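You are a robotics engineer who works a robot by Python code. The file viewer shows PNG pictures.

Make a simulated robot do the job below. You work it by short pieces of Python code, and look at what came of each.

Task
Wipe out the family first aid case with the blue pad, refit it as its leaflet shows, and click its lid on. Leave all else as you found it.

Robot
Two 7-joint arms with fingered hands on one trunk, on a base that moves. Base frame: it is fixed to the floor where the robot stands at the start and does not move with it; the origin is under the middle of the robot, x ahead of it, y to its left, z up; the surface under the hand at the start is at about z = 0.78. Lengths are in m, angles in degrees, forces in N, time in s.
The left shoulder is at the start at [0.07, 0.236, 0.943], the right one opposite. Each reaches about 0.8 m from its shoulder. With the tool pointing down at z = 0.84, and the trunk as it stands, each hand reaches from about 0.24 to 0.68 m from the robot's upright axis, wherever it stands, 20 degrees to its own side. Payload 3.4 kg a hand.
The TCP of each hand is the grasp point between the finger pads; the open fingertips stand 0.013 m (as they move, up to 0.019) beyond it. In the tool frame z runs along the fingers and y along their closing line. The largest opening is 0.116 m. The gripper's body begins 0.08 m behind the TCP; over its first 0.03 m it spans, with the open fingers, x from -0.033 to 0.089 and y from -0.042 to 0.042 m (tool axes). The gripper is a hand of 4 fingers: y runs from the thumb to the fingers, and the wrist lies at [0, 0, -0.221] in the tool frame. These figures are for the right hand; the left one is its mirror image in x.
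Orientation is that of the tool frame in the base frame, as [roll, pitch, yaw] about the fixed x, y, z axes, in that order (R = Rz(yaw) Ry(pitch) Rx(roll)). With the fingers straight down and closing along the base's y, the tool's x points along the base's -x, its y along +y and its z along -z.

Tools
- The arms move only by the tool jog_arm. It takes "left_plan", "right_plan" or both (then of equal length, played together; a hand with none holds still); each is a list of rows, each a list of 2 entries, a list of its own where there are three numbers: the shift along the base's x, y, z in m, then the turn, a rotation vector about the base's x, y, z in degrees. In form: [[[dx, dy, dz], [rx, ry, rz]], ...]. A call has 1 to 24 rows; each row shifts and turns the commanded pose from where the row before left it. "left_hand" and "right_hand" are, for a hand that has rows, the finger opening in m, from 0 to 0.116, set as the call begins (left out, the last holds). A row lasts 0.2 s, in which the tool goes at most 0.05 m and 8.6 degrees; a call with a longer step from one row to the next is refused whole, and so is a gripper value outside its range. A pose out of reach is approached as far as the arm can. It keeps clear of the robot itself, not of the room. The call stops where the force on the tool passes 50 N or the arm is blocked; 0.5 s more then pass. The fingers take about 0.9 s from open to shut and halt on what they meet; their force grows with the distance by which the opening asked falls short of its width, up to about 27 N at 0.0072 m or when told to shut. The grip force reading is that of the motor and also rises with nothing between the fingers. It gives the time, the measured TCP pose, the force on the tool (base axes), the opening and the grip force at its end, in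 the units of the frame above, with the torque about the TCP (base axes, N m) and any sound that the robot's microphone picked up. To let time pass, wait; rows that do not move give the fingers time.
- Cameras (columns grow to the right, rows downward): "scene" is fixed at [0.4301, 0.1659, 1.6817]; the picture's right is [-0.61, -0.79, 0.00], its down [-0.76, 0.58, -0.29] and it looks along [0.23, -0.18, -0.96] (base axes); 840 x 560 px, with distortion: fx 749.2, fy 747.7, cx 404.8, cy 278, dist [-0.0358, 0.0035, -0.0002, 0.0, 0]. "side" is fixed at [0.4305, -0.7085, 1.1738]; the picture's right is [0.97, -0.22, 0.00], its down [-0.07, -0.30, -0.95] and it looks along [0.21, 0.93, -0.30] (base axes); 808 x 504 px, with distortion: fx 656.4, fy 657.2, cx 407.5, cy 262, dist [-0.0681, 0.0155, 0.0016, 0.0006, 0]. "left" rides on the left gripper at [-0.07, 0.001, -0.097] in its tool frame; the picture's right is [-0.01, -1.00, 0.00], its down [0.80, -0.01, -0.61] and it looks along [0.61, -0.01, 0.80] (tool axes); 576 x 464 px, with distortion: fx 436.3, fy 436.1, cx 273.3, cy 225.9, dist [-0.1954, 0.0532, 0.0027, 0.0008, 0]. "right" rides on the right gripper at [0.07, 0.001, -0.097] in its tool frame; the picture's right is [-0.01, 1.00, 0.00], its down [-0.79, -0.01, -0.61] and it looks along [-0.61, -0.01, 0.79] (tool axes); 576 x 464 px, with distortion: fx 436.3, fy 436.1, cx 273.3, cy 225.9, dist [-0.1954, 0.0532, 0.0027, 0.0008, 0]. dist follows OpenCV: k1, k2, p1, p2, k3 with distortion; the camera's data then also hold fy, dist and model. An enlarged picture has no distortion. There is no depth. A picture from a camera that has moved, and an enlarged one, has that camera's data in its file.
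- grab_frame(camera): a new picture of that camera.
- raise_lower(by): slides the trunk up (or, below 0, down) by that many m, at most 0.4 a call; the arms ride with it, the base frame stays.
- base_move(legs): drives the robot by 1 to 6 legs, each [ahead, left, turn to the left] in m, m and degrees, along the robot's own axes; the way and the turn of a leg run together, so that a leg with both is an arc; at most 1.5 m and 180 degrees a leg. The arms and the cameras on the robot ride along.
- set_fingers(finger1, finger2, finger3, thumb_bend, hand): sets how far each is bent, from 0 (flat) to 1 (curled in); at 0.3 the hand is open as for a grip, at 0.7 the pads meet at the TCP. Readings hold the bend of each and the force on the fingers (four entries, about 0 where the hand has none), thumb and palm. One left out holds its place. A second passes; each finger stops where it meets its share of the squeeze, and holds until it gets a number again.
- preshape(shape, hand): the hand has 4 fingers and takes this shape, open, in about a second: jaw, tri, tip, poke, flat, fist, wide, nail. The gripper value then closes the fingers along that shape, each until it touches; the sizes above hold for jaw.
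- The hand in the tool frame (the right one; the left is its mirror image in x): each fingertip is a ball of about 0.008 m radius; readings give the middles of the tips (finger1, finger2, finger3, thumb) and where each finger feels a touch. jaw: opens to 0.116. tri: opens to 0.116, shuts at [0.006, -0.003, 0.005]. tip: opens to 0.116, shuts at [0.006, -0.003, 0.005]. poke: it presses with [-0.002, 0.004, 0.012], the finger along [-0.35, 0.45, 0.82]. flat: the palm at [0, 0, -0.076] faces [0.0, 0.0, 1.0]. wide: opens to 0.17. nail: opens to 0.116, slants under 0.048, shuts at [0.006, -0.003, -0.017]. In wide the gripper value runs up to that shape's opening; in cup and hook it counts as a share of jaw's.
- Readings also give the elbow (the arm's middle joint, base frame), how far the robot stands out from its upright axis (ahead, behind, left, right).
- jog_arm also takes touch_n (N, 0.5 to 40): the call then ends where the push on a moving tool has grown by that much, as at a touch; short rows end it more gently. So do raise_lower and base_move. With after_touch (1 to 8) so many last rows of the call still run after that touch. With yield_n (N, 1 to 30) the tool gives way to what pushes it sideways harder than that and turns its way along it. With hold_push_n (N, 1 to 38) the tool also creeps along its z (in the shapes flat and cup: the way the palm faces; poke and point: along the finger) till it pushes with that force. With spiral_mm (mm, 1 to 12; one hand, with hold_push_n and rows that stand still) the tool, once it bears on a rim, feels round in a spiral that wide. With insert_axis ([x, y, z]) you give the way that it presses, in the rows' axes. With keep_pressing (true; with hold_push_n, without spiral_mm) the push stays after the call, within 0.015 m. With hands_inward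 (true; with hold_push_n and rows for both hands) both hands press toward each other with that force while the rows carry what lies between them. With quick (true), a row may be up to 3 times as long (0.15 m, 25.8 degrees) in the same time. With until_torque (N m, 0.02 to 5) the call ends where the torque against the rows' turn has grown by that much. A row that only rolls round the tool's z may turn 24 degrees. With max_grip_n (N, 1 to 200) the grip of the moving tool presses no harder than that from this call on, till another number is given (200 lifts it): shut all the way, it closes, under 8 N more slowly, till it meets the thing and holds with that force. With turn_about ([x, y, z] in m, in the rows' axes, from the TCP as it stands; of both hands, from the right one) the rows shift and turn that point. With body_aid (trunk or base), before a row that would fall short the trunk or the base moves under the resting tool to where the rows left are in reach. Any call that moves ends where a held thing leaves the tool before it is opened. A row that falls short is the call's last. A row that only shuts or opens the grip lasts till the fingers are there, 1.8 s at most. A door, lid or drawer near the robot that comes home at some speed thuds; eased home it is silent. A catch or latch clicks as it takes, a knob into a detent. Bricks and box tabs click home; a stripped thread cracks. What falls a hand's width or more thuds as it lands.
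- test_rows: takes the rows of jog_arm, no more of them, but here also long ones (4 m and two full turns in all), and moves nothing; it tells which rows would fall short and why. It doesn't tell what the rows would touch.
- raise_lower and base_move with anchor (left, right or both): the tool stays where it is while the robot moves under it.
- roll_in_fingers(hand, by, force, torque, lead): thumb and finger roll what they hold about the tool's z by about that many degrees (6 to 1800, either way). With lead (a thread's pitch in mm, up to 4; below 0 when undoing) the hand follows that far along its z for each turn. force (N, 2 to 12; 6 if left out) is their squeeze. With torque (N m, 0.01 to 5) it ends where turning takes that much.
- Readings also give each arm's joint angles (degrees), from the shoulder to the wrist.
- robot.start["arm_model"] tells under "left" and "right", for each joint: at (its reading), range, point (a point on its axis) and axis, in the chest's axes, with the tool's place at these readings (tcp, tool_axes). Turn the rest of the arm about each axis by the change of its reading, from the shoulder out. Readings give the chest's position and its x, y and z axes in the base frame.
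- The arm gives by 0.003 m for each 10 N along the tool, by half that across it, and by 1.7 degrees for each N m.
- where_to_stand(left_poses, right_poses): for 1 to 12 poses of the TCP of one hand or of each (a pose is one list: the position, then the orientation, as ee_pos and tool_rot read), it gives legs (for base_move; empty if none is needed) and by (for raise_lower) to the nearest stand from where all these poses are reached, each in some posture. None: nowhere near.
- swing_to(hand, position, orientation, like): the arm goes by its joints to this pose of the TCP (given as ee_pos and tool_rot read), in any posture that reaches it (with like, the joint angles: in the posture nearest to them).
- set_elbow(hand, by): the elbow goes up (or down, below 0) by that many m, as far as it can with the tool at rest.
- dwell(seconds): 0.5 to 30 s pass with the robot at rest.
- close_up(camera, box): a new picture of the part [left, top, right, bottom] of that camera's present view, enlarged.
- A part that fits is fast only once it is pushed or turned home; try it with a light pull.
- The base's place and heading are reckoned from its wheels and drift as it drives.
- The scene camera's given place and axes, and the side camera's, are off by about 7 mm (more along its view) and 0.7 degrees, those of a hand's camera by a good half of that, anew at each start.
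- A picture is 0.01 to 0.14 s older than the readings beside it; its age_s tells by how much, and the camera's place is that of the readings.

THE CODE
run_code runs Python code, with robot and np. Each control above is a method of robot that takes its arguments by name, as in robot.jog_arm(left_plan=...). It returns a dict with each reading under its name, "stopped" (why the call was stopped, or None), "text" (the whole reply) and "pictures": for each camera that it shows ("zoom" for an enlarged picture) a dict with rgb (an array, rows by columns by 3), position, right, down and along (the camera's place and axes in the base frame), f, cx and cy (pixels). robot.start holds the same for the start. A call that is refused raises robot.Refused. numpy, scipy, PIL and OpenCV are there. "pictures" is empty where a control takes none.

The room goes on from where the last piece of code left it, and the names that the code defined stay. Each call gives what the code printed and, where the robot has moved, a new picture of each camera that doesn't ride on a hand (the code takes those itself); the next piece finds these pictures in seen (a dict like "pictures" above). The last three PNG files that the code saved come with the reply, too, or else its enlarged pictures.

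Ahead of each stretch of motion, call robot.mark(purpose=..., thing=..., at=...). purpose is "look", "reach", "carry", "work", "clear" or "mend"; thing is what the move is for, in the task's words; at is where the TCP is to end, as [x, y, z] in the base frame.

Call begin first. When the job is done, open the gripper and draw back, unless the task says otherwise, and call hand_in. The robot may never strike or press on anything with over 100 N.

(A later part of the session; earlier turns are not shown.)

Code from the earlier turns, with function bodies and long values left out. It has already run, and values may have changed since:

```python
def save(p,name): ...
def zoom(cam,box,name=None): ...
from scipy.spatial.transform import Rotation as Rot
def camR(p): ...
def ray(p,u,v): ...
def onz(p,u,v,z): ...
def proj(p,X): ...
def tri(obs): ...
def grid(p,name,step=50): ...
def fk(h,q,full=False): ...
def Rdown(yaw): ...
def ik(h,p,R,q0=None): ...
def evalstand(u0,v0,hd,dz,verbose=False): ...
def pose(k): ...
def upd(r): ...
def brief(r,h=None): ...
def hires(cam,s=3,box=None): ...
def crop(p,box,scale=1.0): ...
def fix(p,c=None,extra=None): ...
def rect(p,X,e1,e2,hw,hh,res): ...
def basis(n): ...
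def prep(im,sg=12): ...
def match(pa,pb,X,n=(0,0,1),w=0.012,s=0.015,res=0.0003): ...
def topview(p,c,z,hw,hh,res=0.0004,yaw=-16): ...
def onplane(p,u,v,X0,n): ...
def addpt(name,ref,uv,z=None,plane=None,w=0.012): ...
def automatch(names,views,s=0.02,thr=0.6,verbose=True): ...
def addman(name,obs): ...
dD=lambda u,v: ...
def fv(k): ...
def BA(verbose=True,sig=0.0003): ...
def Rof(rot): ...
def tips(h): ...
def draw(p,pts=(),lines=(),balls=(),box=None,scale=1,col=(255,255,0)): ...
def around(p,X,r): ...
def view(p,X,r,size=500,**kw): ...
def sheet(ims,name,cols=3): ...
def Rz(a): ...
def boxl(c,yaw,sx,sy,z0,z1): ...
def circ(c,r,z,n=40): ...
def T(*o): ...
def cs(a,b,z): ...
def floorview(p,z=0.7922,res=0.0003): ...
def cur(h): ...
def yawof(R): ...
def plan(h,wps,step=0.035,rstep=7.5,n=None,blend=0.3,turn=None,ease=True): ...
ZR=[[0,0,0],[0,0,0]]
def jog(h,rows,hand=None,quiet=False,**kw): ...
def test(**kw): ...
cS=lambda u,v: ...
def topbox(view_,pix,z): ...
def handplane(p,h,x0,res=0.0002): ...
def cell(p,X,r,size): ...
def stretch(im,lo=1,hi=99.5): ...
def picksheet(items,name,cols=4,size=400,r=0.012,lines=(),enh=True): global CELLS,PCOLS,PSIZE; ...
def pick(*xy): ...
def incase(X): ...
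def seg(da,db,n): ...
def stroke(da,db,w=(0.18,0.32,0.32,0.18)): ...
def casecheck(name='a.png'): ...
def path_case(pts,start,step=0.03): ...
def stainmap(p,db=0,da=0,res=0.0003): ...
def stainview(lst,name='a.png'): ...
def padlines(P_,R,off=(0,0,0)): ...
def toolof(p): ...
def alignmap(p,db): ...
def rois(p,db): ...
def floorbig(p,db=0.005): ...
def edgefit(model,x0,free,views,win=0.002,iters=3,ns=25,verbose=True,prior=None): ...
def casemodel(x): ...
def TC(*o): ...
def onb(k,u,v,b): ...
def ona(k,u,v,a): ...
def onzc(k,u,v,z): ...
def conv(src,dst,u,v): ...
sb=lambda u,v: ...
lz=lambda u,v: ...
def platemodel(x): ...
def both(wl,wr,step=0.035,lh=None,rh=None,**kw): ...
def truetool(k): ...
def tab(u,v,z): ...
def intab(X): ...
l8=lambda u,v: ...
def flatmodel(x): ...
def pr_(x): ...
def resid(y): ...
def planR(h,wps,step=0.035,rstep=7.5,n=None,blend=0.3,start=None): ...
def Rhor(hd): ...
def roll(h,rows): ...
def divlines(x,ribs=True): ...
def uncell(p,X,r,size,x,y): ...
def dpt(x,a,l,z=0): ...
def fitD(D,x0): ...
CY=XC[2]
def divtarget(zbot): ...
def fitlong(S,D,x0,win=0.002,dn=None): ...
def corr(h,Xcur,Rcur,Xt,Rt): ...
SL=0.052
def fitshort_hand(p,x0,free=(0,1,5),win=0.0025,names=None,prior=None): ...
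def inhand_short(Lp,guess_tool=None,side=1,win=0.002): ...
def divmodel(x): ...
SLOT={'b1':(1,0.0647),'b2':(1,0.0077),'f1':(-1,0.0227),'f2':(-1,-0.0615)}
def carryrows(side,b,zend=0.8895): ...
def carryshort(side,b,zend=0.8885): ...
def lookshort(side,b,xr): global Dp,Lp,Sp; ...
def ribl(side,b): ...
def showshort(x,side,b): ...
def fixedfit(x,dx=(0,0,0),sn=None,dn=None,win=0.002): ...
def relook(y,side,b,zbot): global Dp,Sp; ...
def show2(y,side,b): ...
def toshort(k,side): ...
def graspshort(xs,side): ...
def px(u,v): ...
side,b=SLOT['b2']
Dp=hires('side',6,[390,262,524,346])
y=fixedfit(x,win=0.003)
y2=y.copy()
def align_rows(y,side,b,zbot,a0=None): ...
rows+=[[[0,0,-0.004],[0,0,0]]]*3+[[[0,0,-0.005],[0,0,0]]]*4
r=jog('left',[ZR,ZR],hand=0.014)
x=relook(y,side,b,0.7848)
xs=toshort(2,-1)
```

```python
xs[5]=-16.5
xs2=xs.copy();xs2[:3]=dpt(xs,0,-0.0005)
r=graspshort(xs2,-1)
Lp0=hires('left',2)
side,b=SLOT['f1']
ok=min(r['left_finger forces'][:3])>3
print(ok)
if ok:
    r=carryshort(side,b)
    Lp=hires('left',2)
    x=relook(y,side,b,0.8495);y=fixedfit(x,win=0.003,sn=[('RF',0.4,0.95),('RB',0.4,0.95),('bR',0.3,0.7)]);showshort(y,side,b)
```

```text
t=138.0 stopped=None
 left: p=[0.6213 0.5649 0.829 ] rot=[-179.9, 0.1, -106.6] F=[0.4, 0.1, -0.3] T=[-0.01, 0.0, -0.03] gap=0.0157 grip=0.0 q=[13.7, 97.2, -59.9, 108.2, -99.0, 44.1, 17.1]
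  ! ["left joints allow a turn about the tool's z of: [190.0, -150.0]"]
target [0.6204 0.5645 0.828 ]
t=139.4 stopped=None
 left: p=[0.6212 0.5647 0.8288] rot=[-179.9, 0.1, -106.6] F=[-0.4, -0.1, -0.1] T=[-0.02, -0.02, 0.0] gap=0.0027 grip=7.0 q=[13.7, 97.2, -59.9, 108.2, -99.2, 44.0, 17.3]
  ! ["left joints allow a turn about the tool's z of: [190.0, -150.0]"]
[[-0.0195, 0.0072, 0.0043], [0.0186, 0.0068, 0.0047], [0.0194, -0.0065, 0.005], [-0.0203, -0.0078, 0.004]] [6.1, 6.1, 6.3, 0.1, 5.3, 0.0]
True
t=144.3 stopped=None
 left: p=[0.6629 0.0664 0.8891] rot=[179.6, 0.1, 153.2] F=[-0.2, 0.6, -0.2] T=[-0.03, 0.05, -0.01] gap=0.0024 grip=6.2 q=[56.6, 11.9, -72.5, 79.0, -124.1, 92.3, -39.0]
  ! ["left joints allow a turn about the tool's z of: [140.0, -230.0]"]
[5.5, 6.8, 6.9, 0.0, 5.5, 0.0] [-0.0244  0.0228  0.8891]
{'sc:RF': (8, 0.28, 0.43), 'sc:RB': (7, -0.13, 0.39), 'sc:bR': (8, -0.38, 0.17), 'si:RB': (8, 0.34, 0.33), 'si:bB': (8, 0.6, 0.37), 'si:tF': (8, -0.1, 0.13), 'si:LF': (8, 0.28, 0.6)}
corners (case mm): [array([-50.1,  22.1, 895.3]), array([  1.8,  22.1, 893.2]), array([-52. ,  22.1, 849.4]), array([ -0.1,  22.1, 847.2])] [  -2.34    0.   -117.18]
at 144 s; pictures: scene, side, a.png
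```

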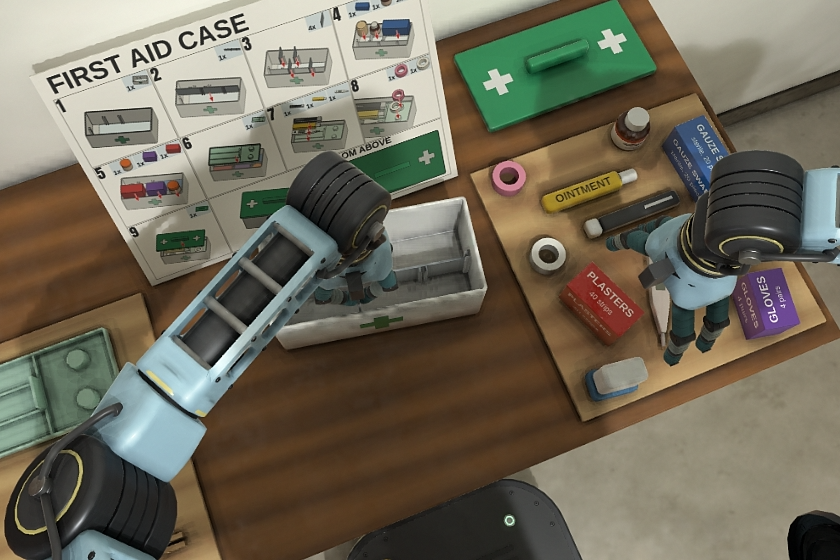

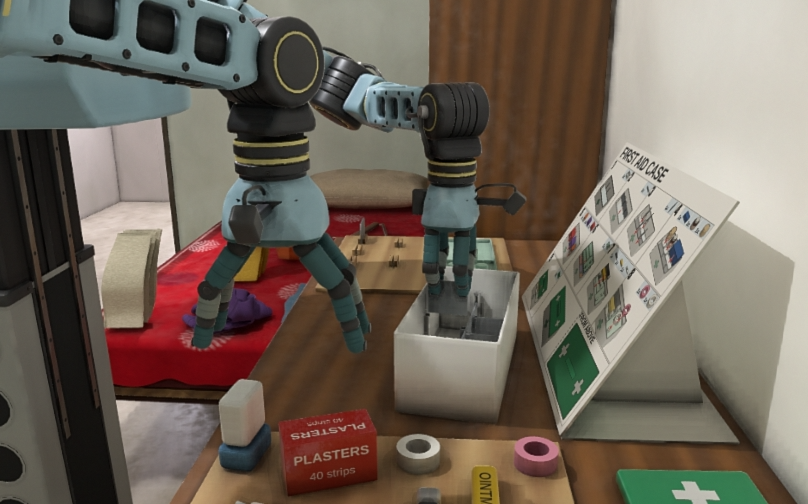

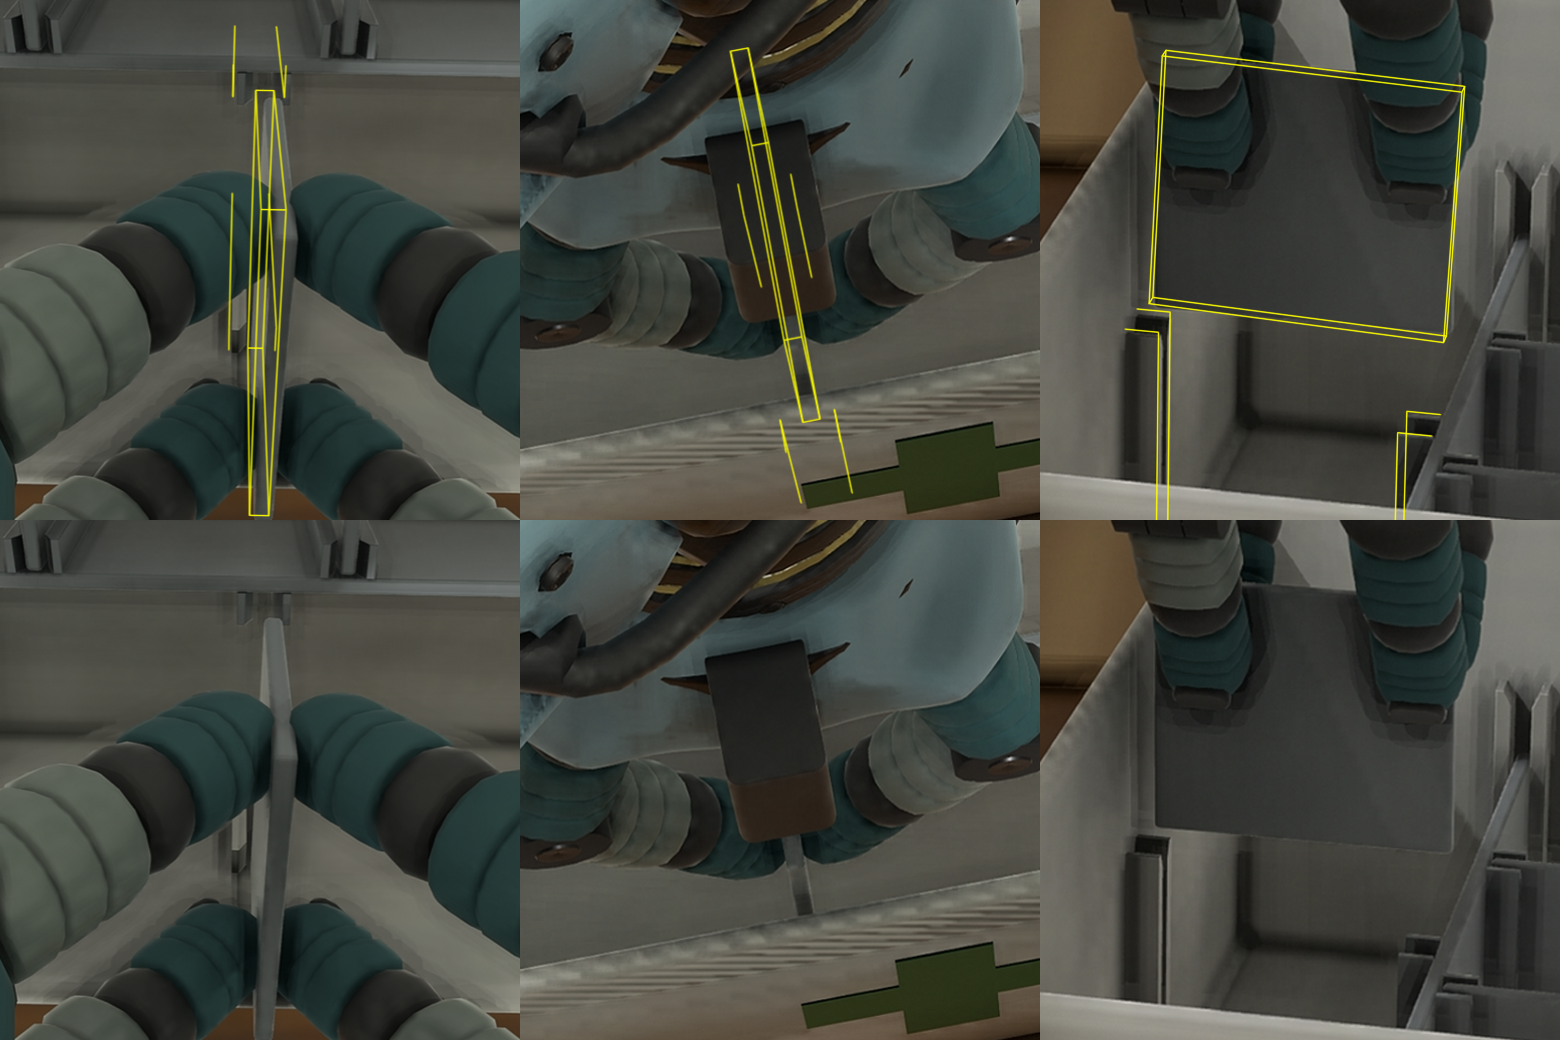

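```python
x=np.r_[cs(-0.0515,0.0222,0.8935),0,0,CY-90,SL]
y=edgefit(divmodel,x,[0,1,2,3],[(fix(Sp),[('RF',0.1,0.6),('RB',0.1,0.6)]),(fix(Dp),[('RB',0.5,0.95),('bB',0.1,0.9),('tF',0.35,0.6),('LF',0.55,0.95)])],win=0.0012,iters=4,ns=10,prior=[.004,.004,.004,2,1,1,1])
print([(incase(dpt(y,0,l,z))*1000).round(1) for z in(0,-0.046) for l in(0,SL)],y[3:6].round(2))
Ls=divlines(y,False)+ribl(side,b)
sheet([view(fix(Sp),dpt(y,0,0.0,-0.02),0.02,520,lines=Ls),view(fix(Dp),dpt(y,0,SL/2,-0.025),0.04,520,lines=Ls),view(fix(Lp),dpt(y,0,SL,-0.046),0.015,520,lines=Ls),
       view(fix(Sp),dpt(y,0,0.0,-0.02),0.02,520),view(fix(Dp),dpt(y,0,SL/2,-0.025),0.04,520),view(fix(Lp),dpt(y,0,SL,-0.046),0.015,520)],'a.png',3)
```

```text
{'sc:RF': (10, 0.23, 0.08), 'sc:RB': (10, -0.19, 0.06), 'si:RB': (10, 0.06, 0.04), 'si:bB': (10, 0.34, 0.09), 'si:tF': (10, -0.31, 0.08), 'si:LF': (10, -0.21, 0.19)}
[array([-51.7,  22.1, 894.3]), array([  0.2,  22.1, 895.1]), array([-51. ,  22.1, 848.3]), array([  1. ,  22.1, 849.1])] [   0.98    0.   -117.18]
at 144 s; pictures: a.png
```

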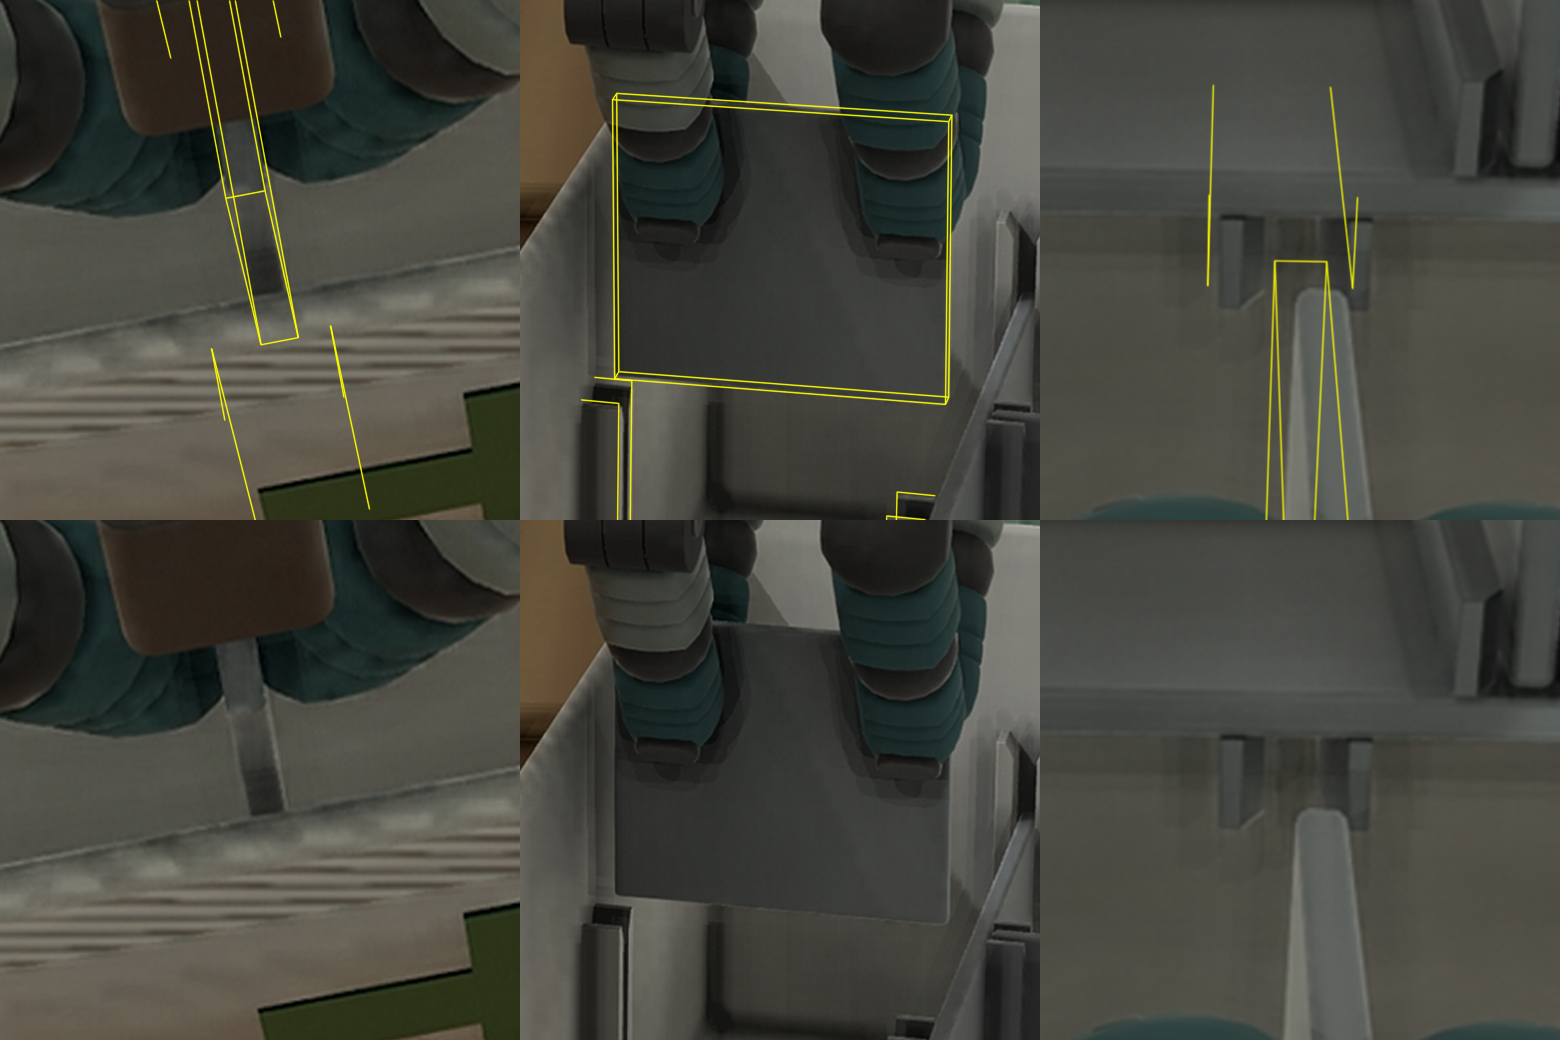

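```python
y2=y.copy();y2[5]-=0.3
rows=align_rows(y2,side,b,0.8475,a0=-0.0544)
print(rows)
rows+=[[[0,0,-0.004],[0,0,0]]]*3+[[[0,0,-0.005],[0,0,0]]]*4
r=jog('left',rows,touch_n=3);print(incase(cur('left')[0]),r['left_finger forces'])
x=relook(y,side,b,cur('left')[0][2]-0.0403);Lp=hires('left',2);showshort(x,side,b)
```

```text
[[[-0.00209, 0.00195, -0.00152], [0.448, 0.867, 0.3]]]
t=146.4 stopped=None
 left: p=[0.6617 0.0677 0.8545] rot=[179.8, -1.2, 153.2] F=[-1.1, -0.7, 0.2] T=[0.02, 0.05, 0.01] gap=0.0024 grip=7.2 q=[53.8, 10.6, -73.0, 74.3, -125.9, 89.0, -41.5]
  ! ["left joints allow a turn about the tool's z of: [130.0, -230.0]"]
[-0.026   0.0234  0.8545] [5.5, 6.5, 8.0, 0.1, 5.2, 0.0]
at 146 s; pictures: scene, side, a.png
```

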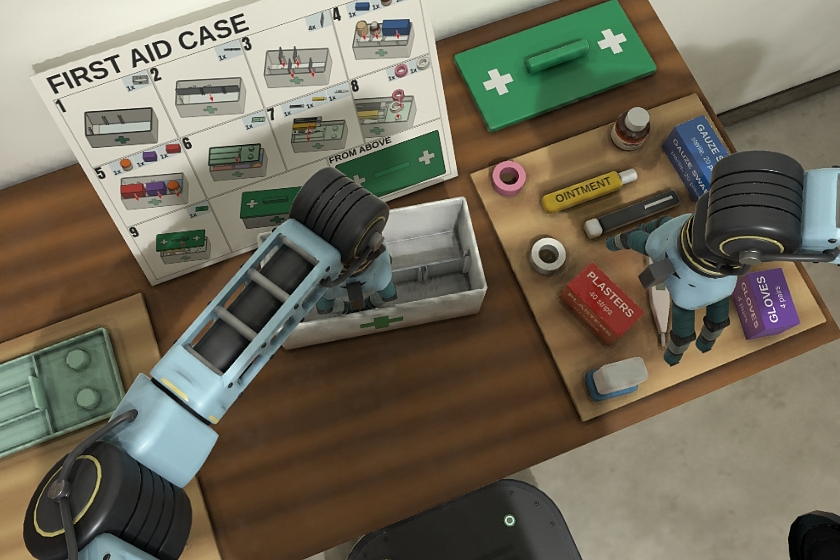

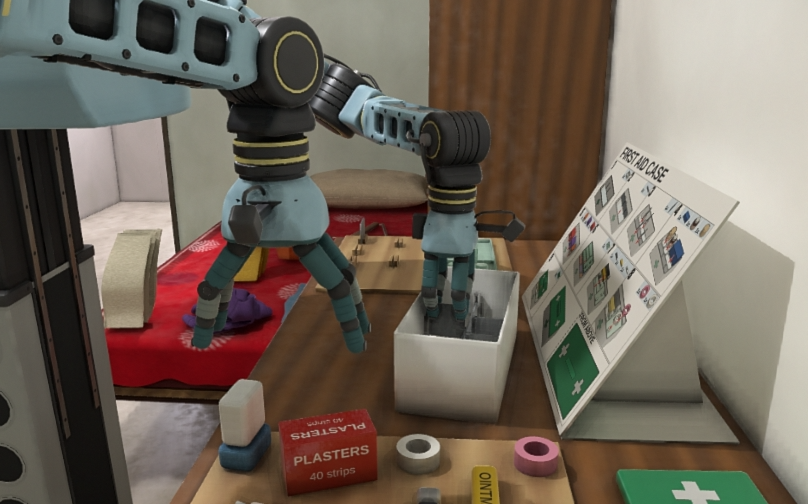

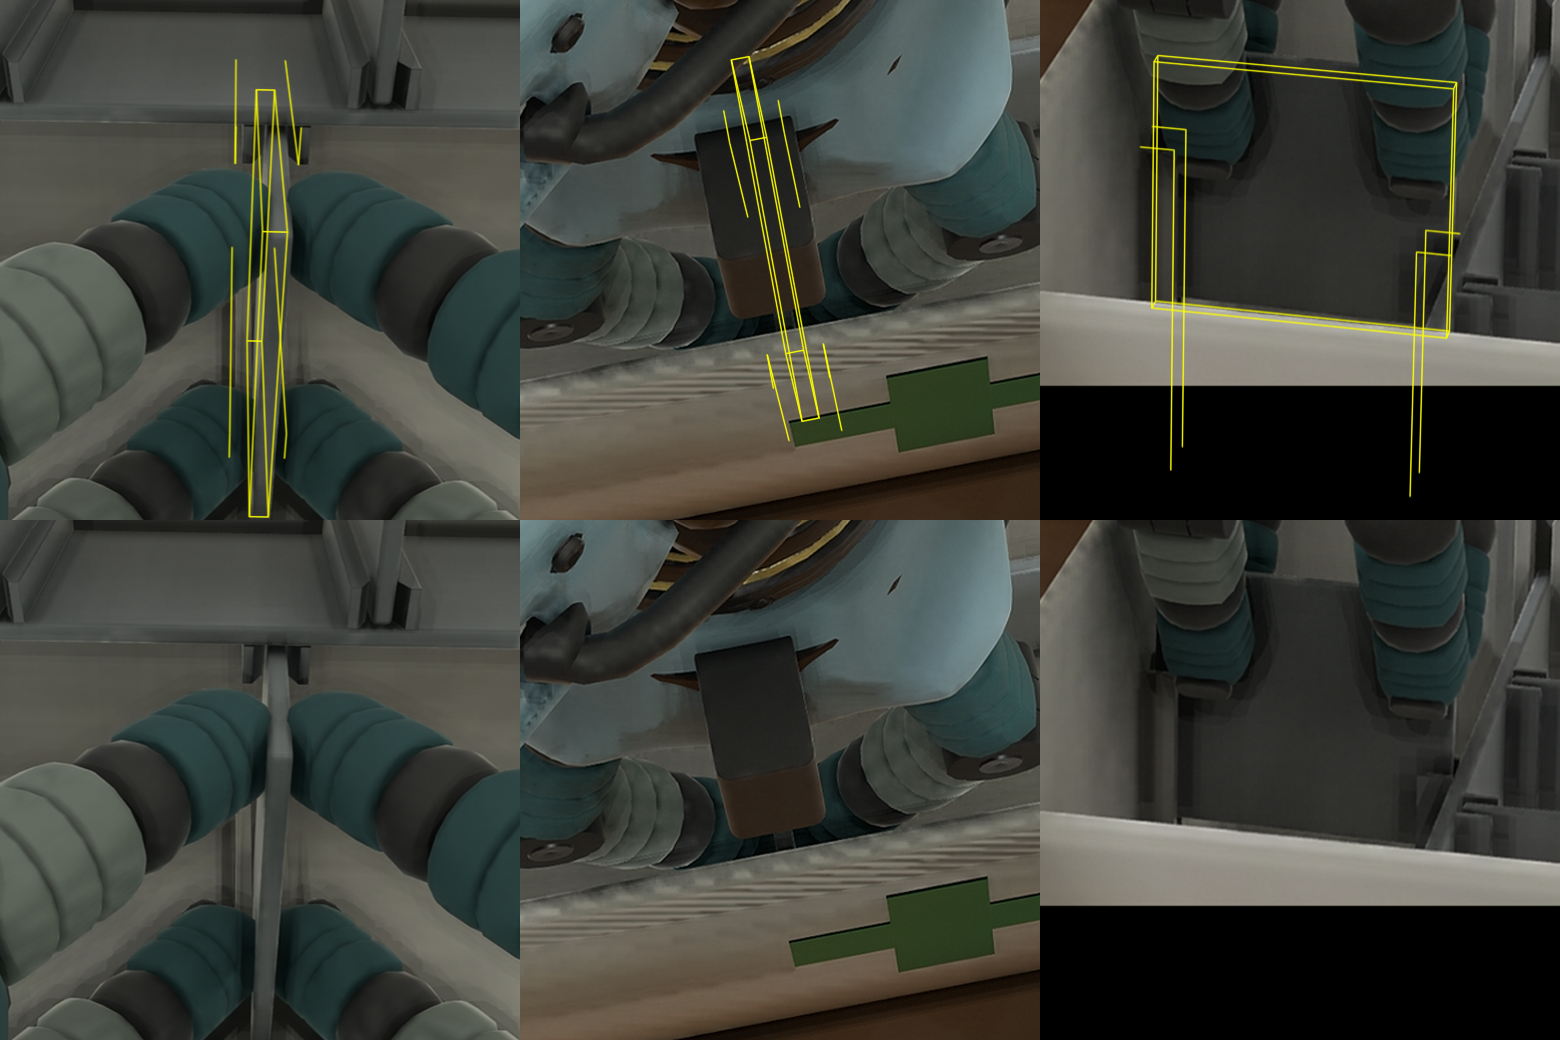

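```python
robot.mark(purpose='clear',thing='short divider',at=cs(-0.02,b,0.915).round(3).tolist())
r=jog('left',[ZR,ZR],hand=0.014)
x=relook(y,side,b,0.7848)
sheet([view(fix(Dp),dpt(x,0,SL/2,-0.005),0.04,700,lines=divlines(x,False))],'b.png',1)
```

```text
t=147.6 stopped=None
 left: p=[0.6621 0.068  0.8544] rot=[179.8, -0.9, 153.3] F=[0.4, -1.0, -0.7] T=[-0.01, 0.0, 0.02] gap=0.0131 grip=0.0 q=[53.8, 10.6, -73.0, 74.4, -126.0, 89.0, -41.5]
  ! ["left joints allow a turn about the tool's z of: [130.0, -230.0]"]
at 148 s; pictures: scene, side, b.png
```

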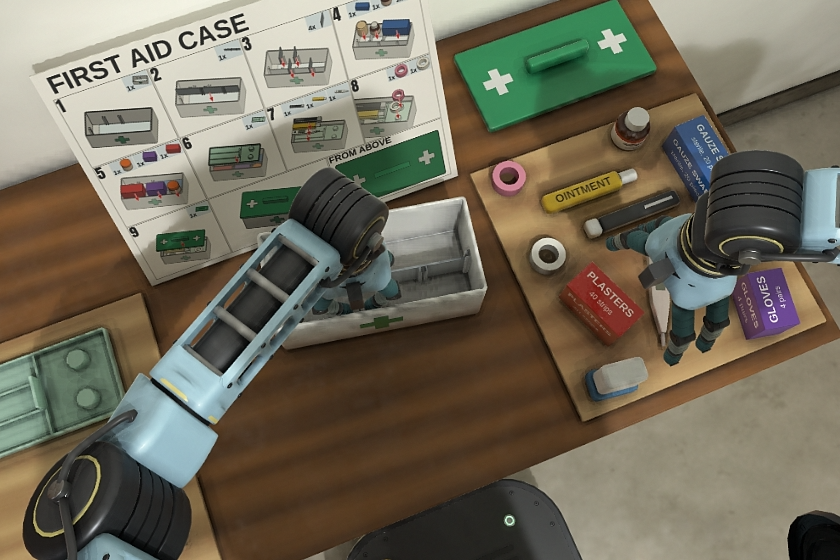

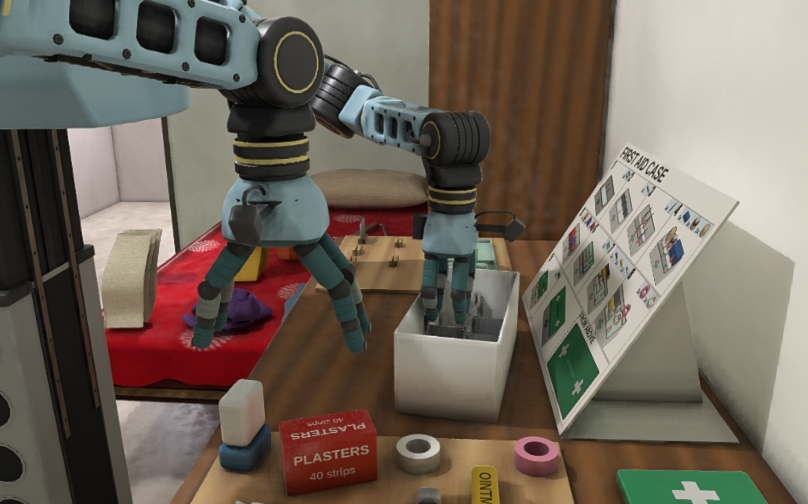

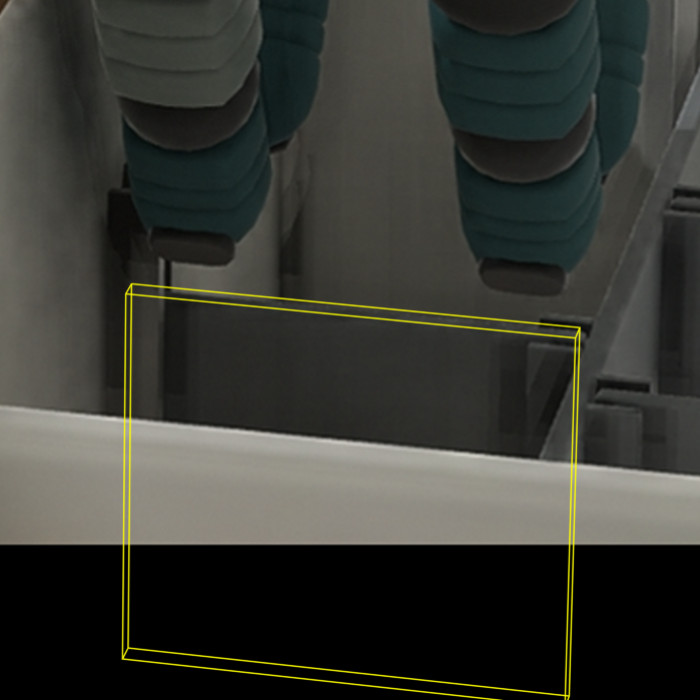

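```python
xs=toshort(3,-1)
```

```text
t=152.2 stopped=None
 left: p=[0.6446 0.6413 0.8674] rot=[-179.9, 0.1, -106.8] F=[2.2, -0.7, 0.7] T=[0.01, 0.02, 0.02] gap=0.0133 grip=0.1 q=[18.8, 102.8, -62.4, 97.6, -80.8, 46.1, -5.5]
  ! ["left joints allow a turn about the tool's z of: [160.0, -180.0]"]
{'le:tF': (10, 0.08, 0.34), 'le:tB': (10, -0.07, 0.1), 'le:tR': (10, 0.02, 0.03)}
[  0.636    0.6142   0.8345   0.       0.     -17.1      0.052 ] [  0.6356   0.6142   0.8345   0.       0.     -16.8882   0.052 ]
at 152 s; pictures: scene, side, a.png
```

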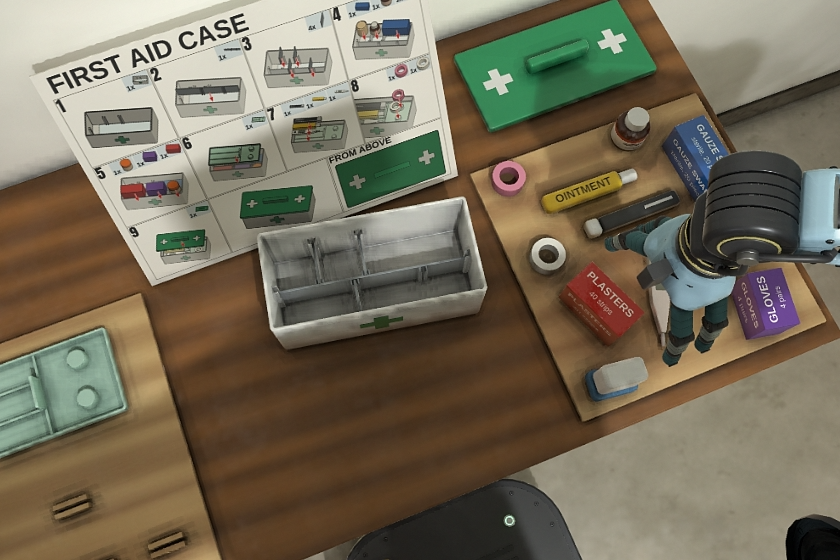

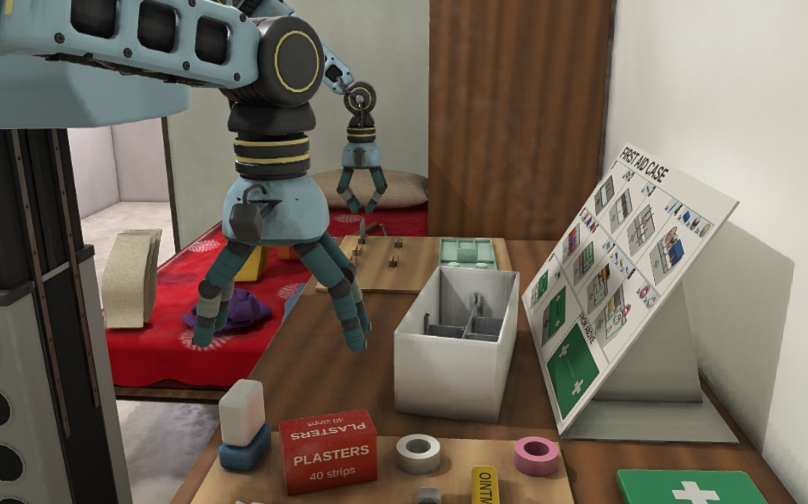

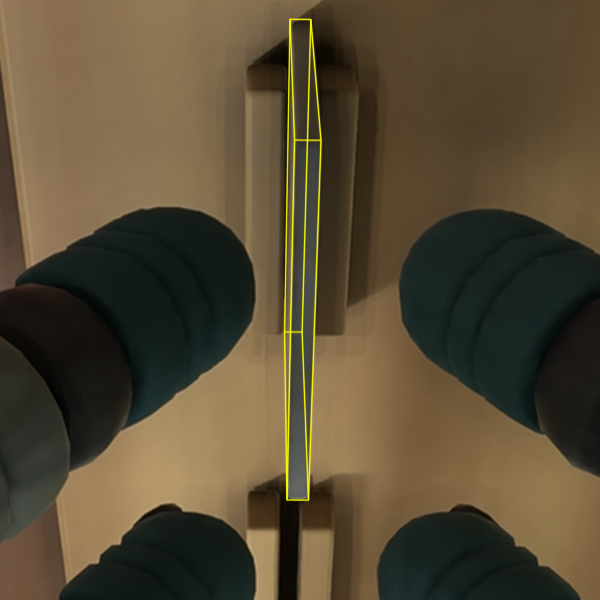

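```python
xs[5]=-16.6
r=graspshort(xs,-1)
side,b=SLOT['f2']
ok=min(r['left_finger forces'][:3])>3
print(ok)
if ok:
    r=carryshort(side,b)
    Lp=hires('left',2)
    x=relook(y,side,b,0.8485);x[:3]+=Rz(CY)@np.array([0.003,0,0]);Dp=hires('side',6,[385,275,519,359]);showshort(x,side,b)
```

```text
t=153.4 stopped=None
 left: p=[0.644  0.643  0.8305] rot=[-180.0, -0.2, -106.9] F=[0.0, -0.3, -0.4] T=[-0.01, -0.01, 0.01] gap=0.0133 grip=0.0 q=[16.9, 96.6, -63.3, 92.5, -83.4, 43.7, -5.5]
  ! ["left joints allow a turn about the tool's z of: [160.0, -170.0]"]
target [0.6439 0.642  0.828 ]
t=154.7 stopped=None
 left: p=[0.6441 0.6429 0.8305] rot=[-180.0, -0.2, -106.9] F=[0.0, 0.0, -0.5] T=[0.01, -0.04, 0.02] gap=0.0008 grip=7.3 q=[16.9, 96.6, -63.3, 92.5, -83.3, 43.7, -5.5]
  ! ["left joints allow a turn about the tool's z of: [160.0, -170.0]"]
[[-0.0197, 0.0079, 0.004], [0.0188, 0.008, 0.004], [0.0194, -0.0056, 0.0045], [-0.0196, -0.0067, 0.0035]] [6.8, 6.3, 6.4, 0.0, 6.7, 0.0]
True
t=160.4 stopped=None
 left: p=[ 0.6269 -0.0092  0.8886] rot=[179.8, 0.2, 152.9] F=[-0.2, 0.0, 0.4] T=[0.0, -0.01, -0.01] gap=0.0002 grip=6.8 q=[58.3, -3.0, -74.9, 66.5, -125.8, 90.9, -35.7]
  ! ["left joints allow a turn about the tool's z of: [140.0, -190.0]"]
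[6.7, 6.1, 6.3, 0.1, 6.5, 0.1] [-0.0219 -0.0609  0.8886]
at 160 s; pictures: scene, side, a.png
```

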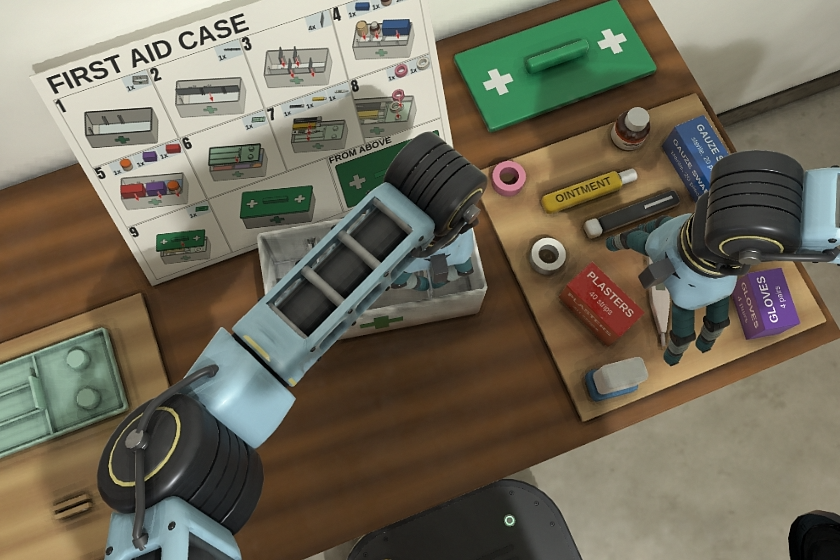

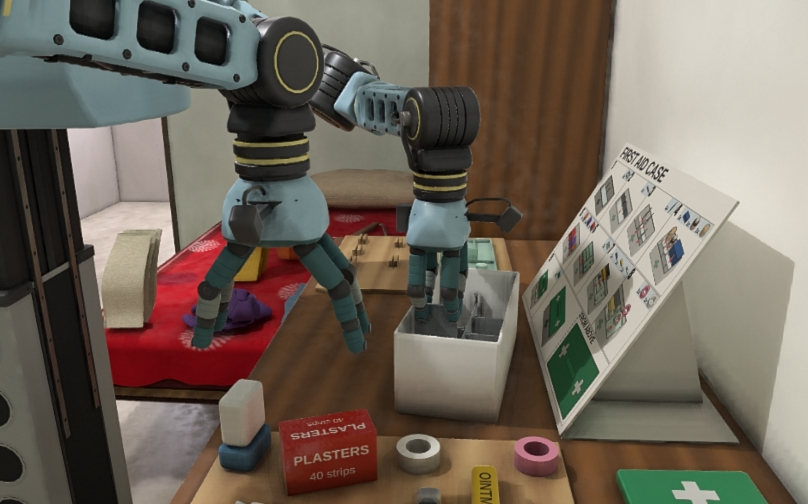

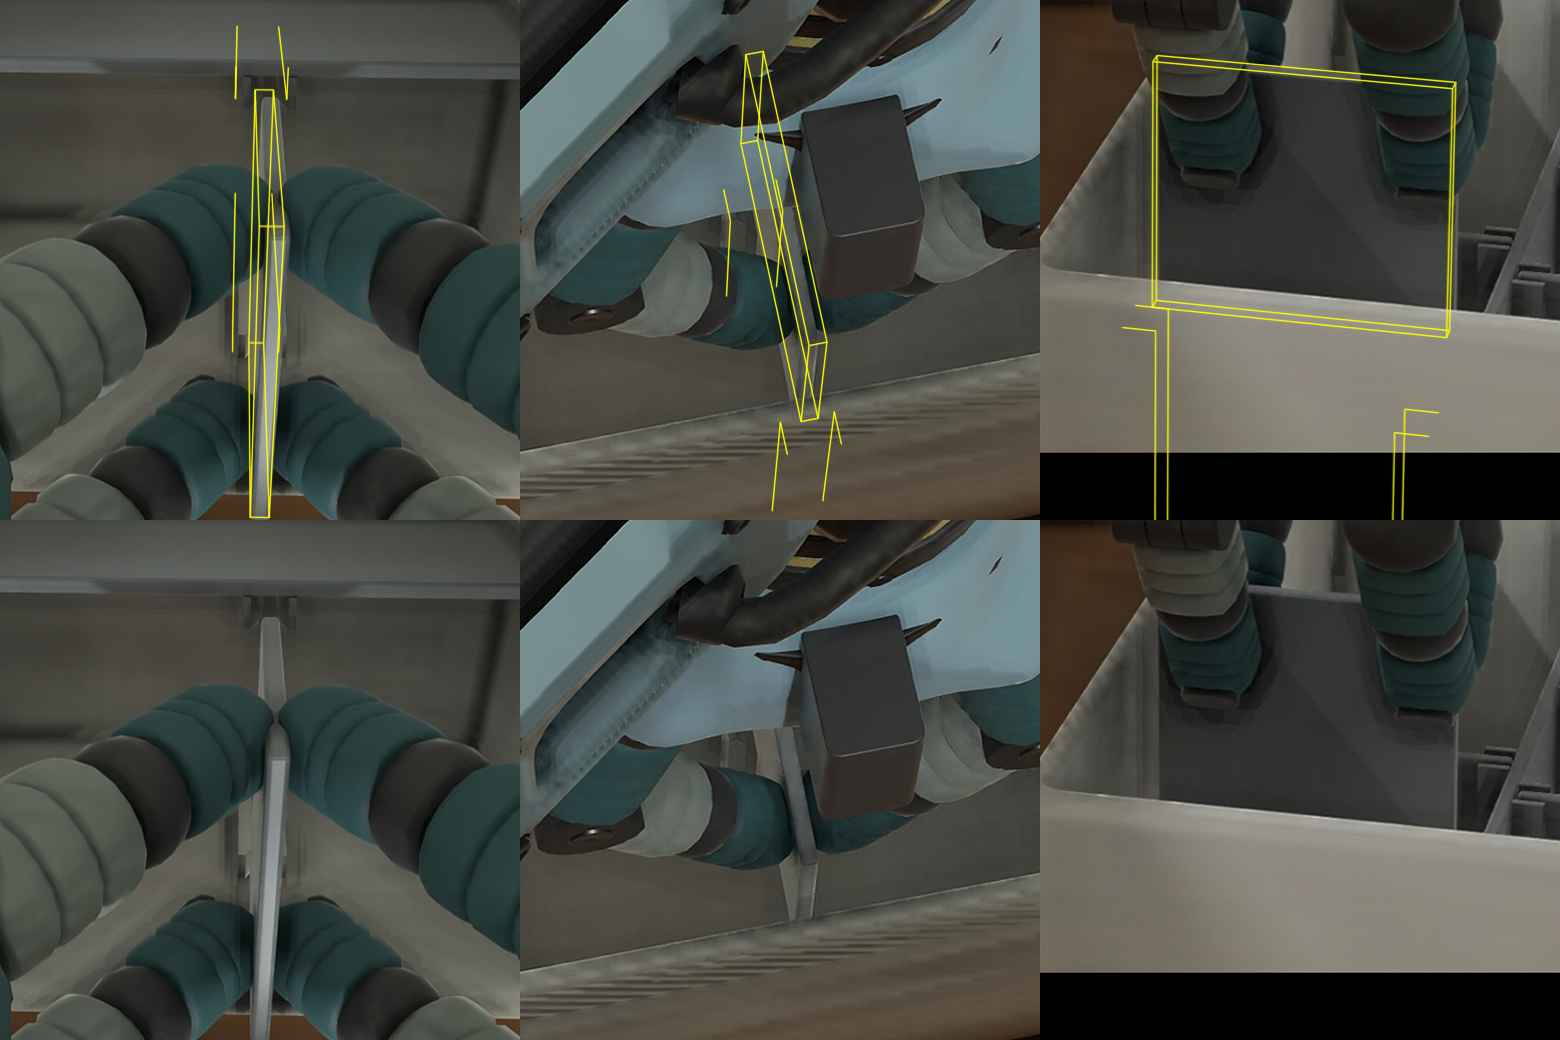

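```python
x=np.r_[cs(-0.0502,-0.060,0.8925),0,0,CY-90,SL]
y=edgefit(divmodel,x,[0,1,2,3,5],[(fix(Sp),[('RF',0.1,0.8),('RB',0.1,0.8),('tF',0.05,0.6),('tB',0.05,0.6)]),(fix(Dp),[('RB',0.5,0.85),('tF',0.35,0.6),('LF',0.55,0.85)])],win=0.0012,iters=4,ns=10,prior=[.004,.004,.004,1,1,1,1])
print([(incase(dpt(y,0,l,z))*1000).round(1) for z in(0,-0.046) for l in(0,SL)],y[3:6].round(2))
Ls=divlines(y,False)+ribl(side,b)
sheet([view(fix(Sp),dpt(y,0,0.015,-0.02),0.025,520,lines=Ls),view(fix(Dp),dpt(y,0,SL/2,-0.025),0.04,520,lines=Ls),view(fix(Lp),dpt(y,0,SL,-0.046),0.015,520,lines=Ls),
       view(fix(Sp),dpt(y,0,0.015,-0.02),0.025,520),view(fix(Dp),dpt(y,0,SL/2,-0.025),0.04,520),view(fix(Lp),dpt(y,0,SL,-0.046),0.015,520)],'a.png',3)
```

```text
{'sc:RF': (10, -0.06, 0.12), 'sc:RB': (10, -0.03, 0.09), 'sc:tF': (7, -0.08, 0.12), 'sc:tB': (10, -0.01, 0.11), 'si:RB': (10, -0.05, 0.07), 'si:tF': (10, -0.0, 0.02), 'si:LF': (10, 0.03, 0.03)}
[array([-50.1, -60.4, 892.2]), array([  1.9, -61.1, 892.1]), array([-50.1, -60.4, 846.2]), array([  1.9, -61.1, 846.1])] [  -0.03    0.   -117.94]
at 160 s; pictures: a.png
```

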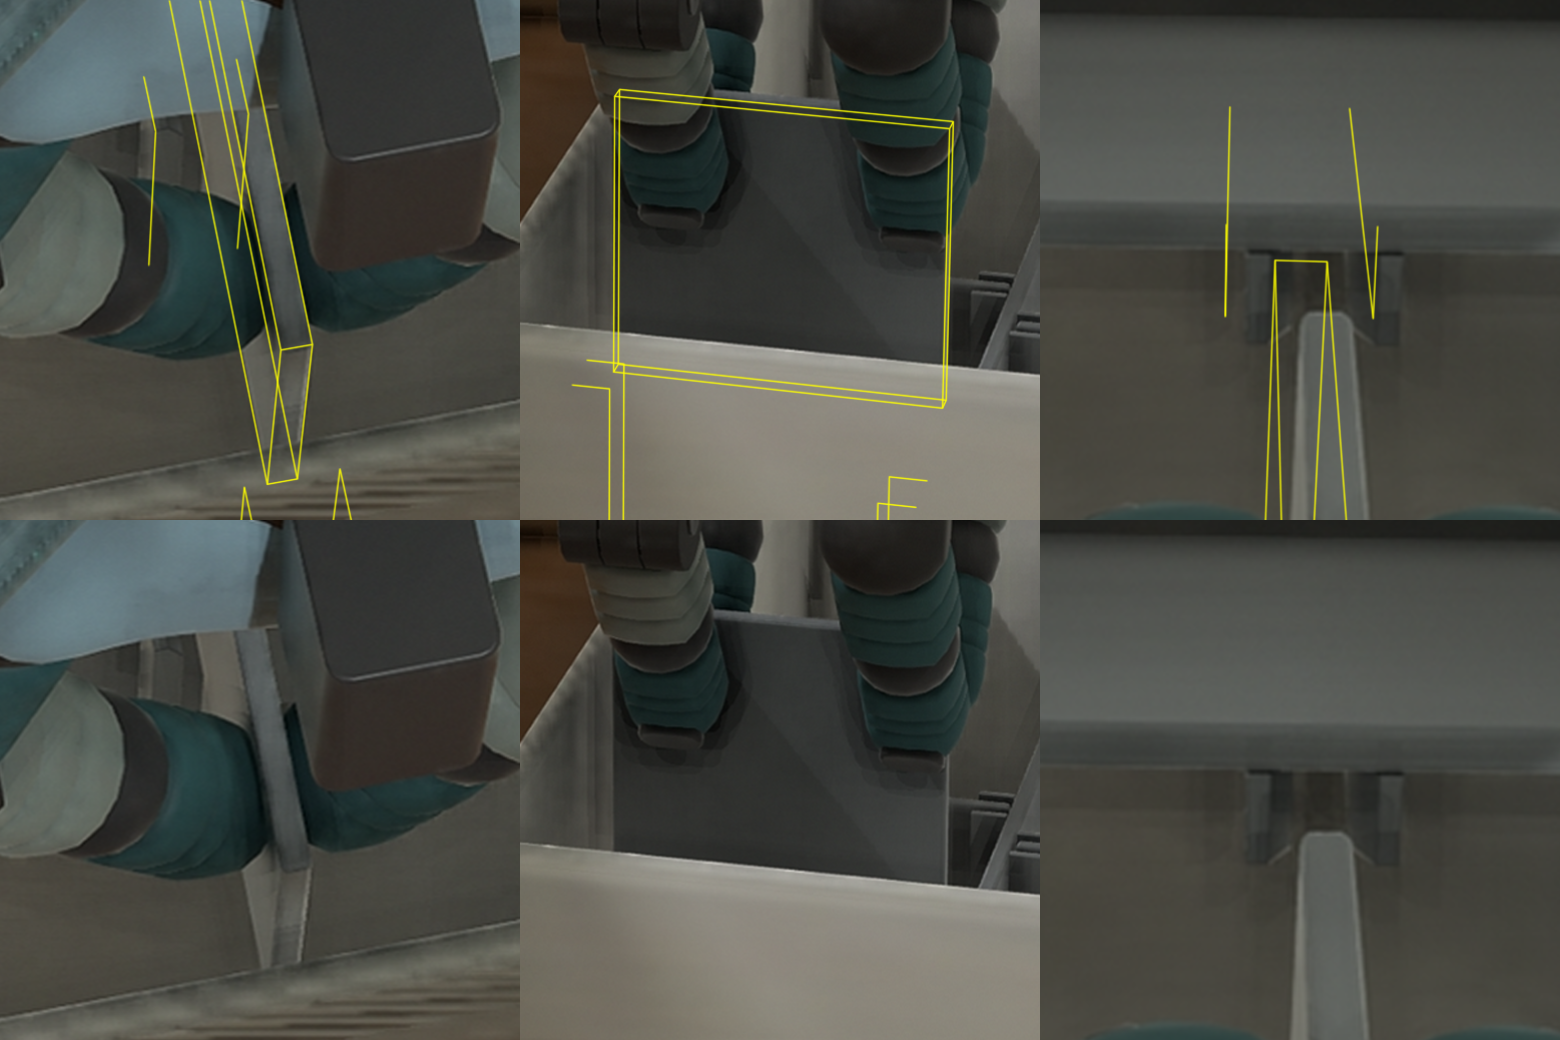

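```python
y2=y.copy()
rows=align_rows(y2,side,b,0.8462,a0=-0.0542)
print(rows)
rows+=[[[0,0,-0.004],[0,0,0]]]*3+[[[0,0,-0.005],[0,0,0]]]*4
r=jog('left',rows,touch_n=3);print(incase(cur('left')[0]),r['left_finger forces'])
x=relook(y,side,b,cur('left')[0][2]-0.042);Lp=hires('left',2);showshort(x,side,b)
```

```text
[[[-0.004, 0.00123, -0.00026], [-0.016, -0.031, 0.765]]]
t=162.5 stopped=None
 left: p=[ 0.623  -0.0077  0.8545] rot=[179.8, 0.0, 153.8] F=[0.0, -0.7, 0.5] T=[-0.02, -0.02, 0.02] gap=0.0 grip=7.3 q=[55.9, -3.6, -77.1, 63.3, -127.1, 86.8, -35.9]
  ! ["left joints allow a turn about the tool's z of: [140.0, -190.0]"]
[-0.026  -0.0613  0.8545] [5.8, 6.2, 6.6, 0.1, 6.2, 0.1]
at 163 s; pictures: scene, side, a.png
```

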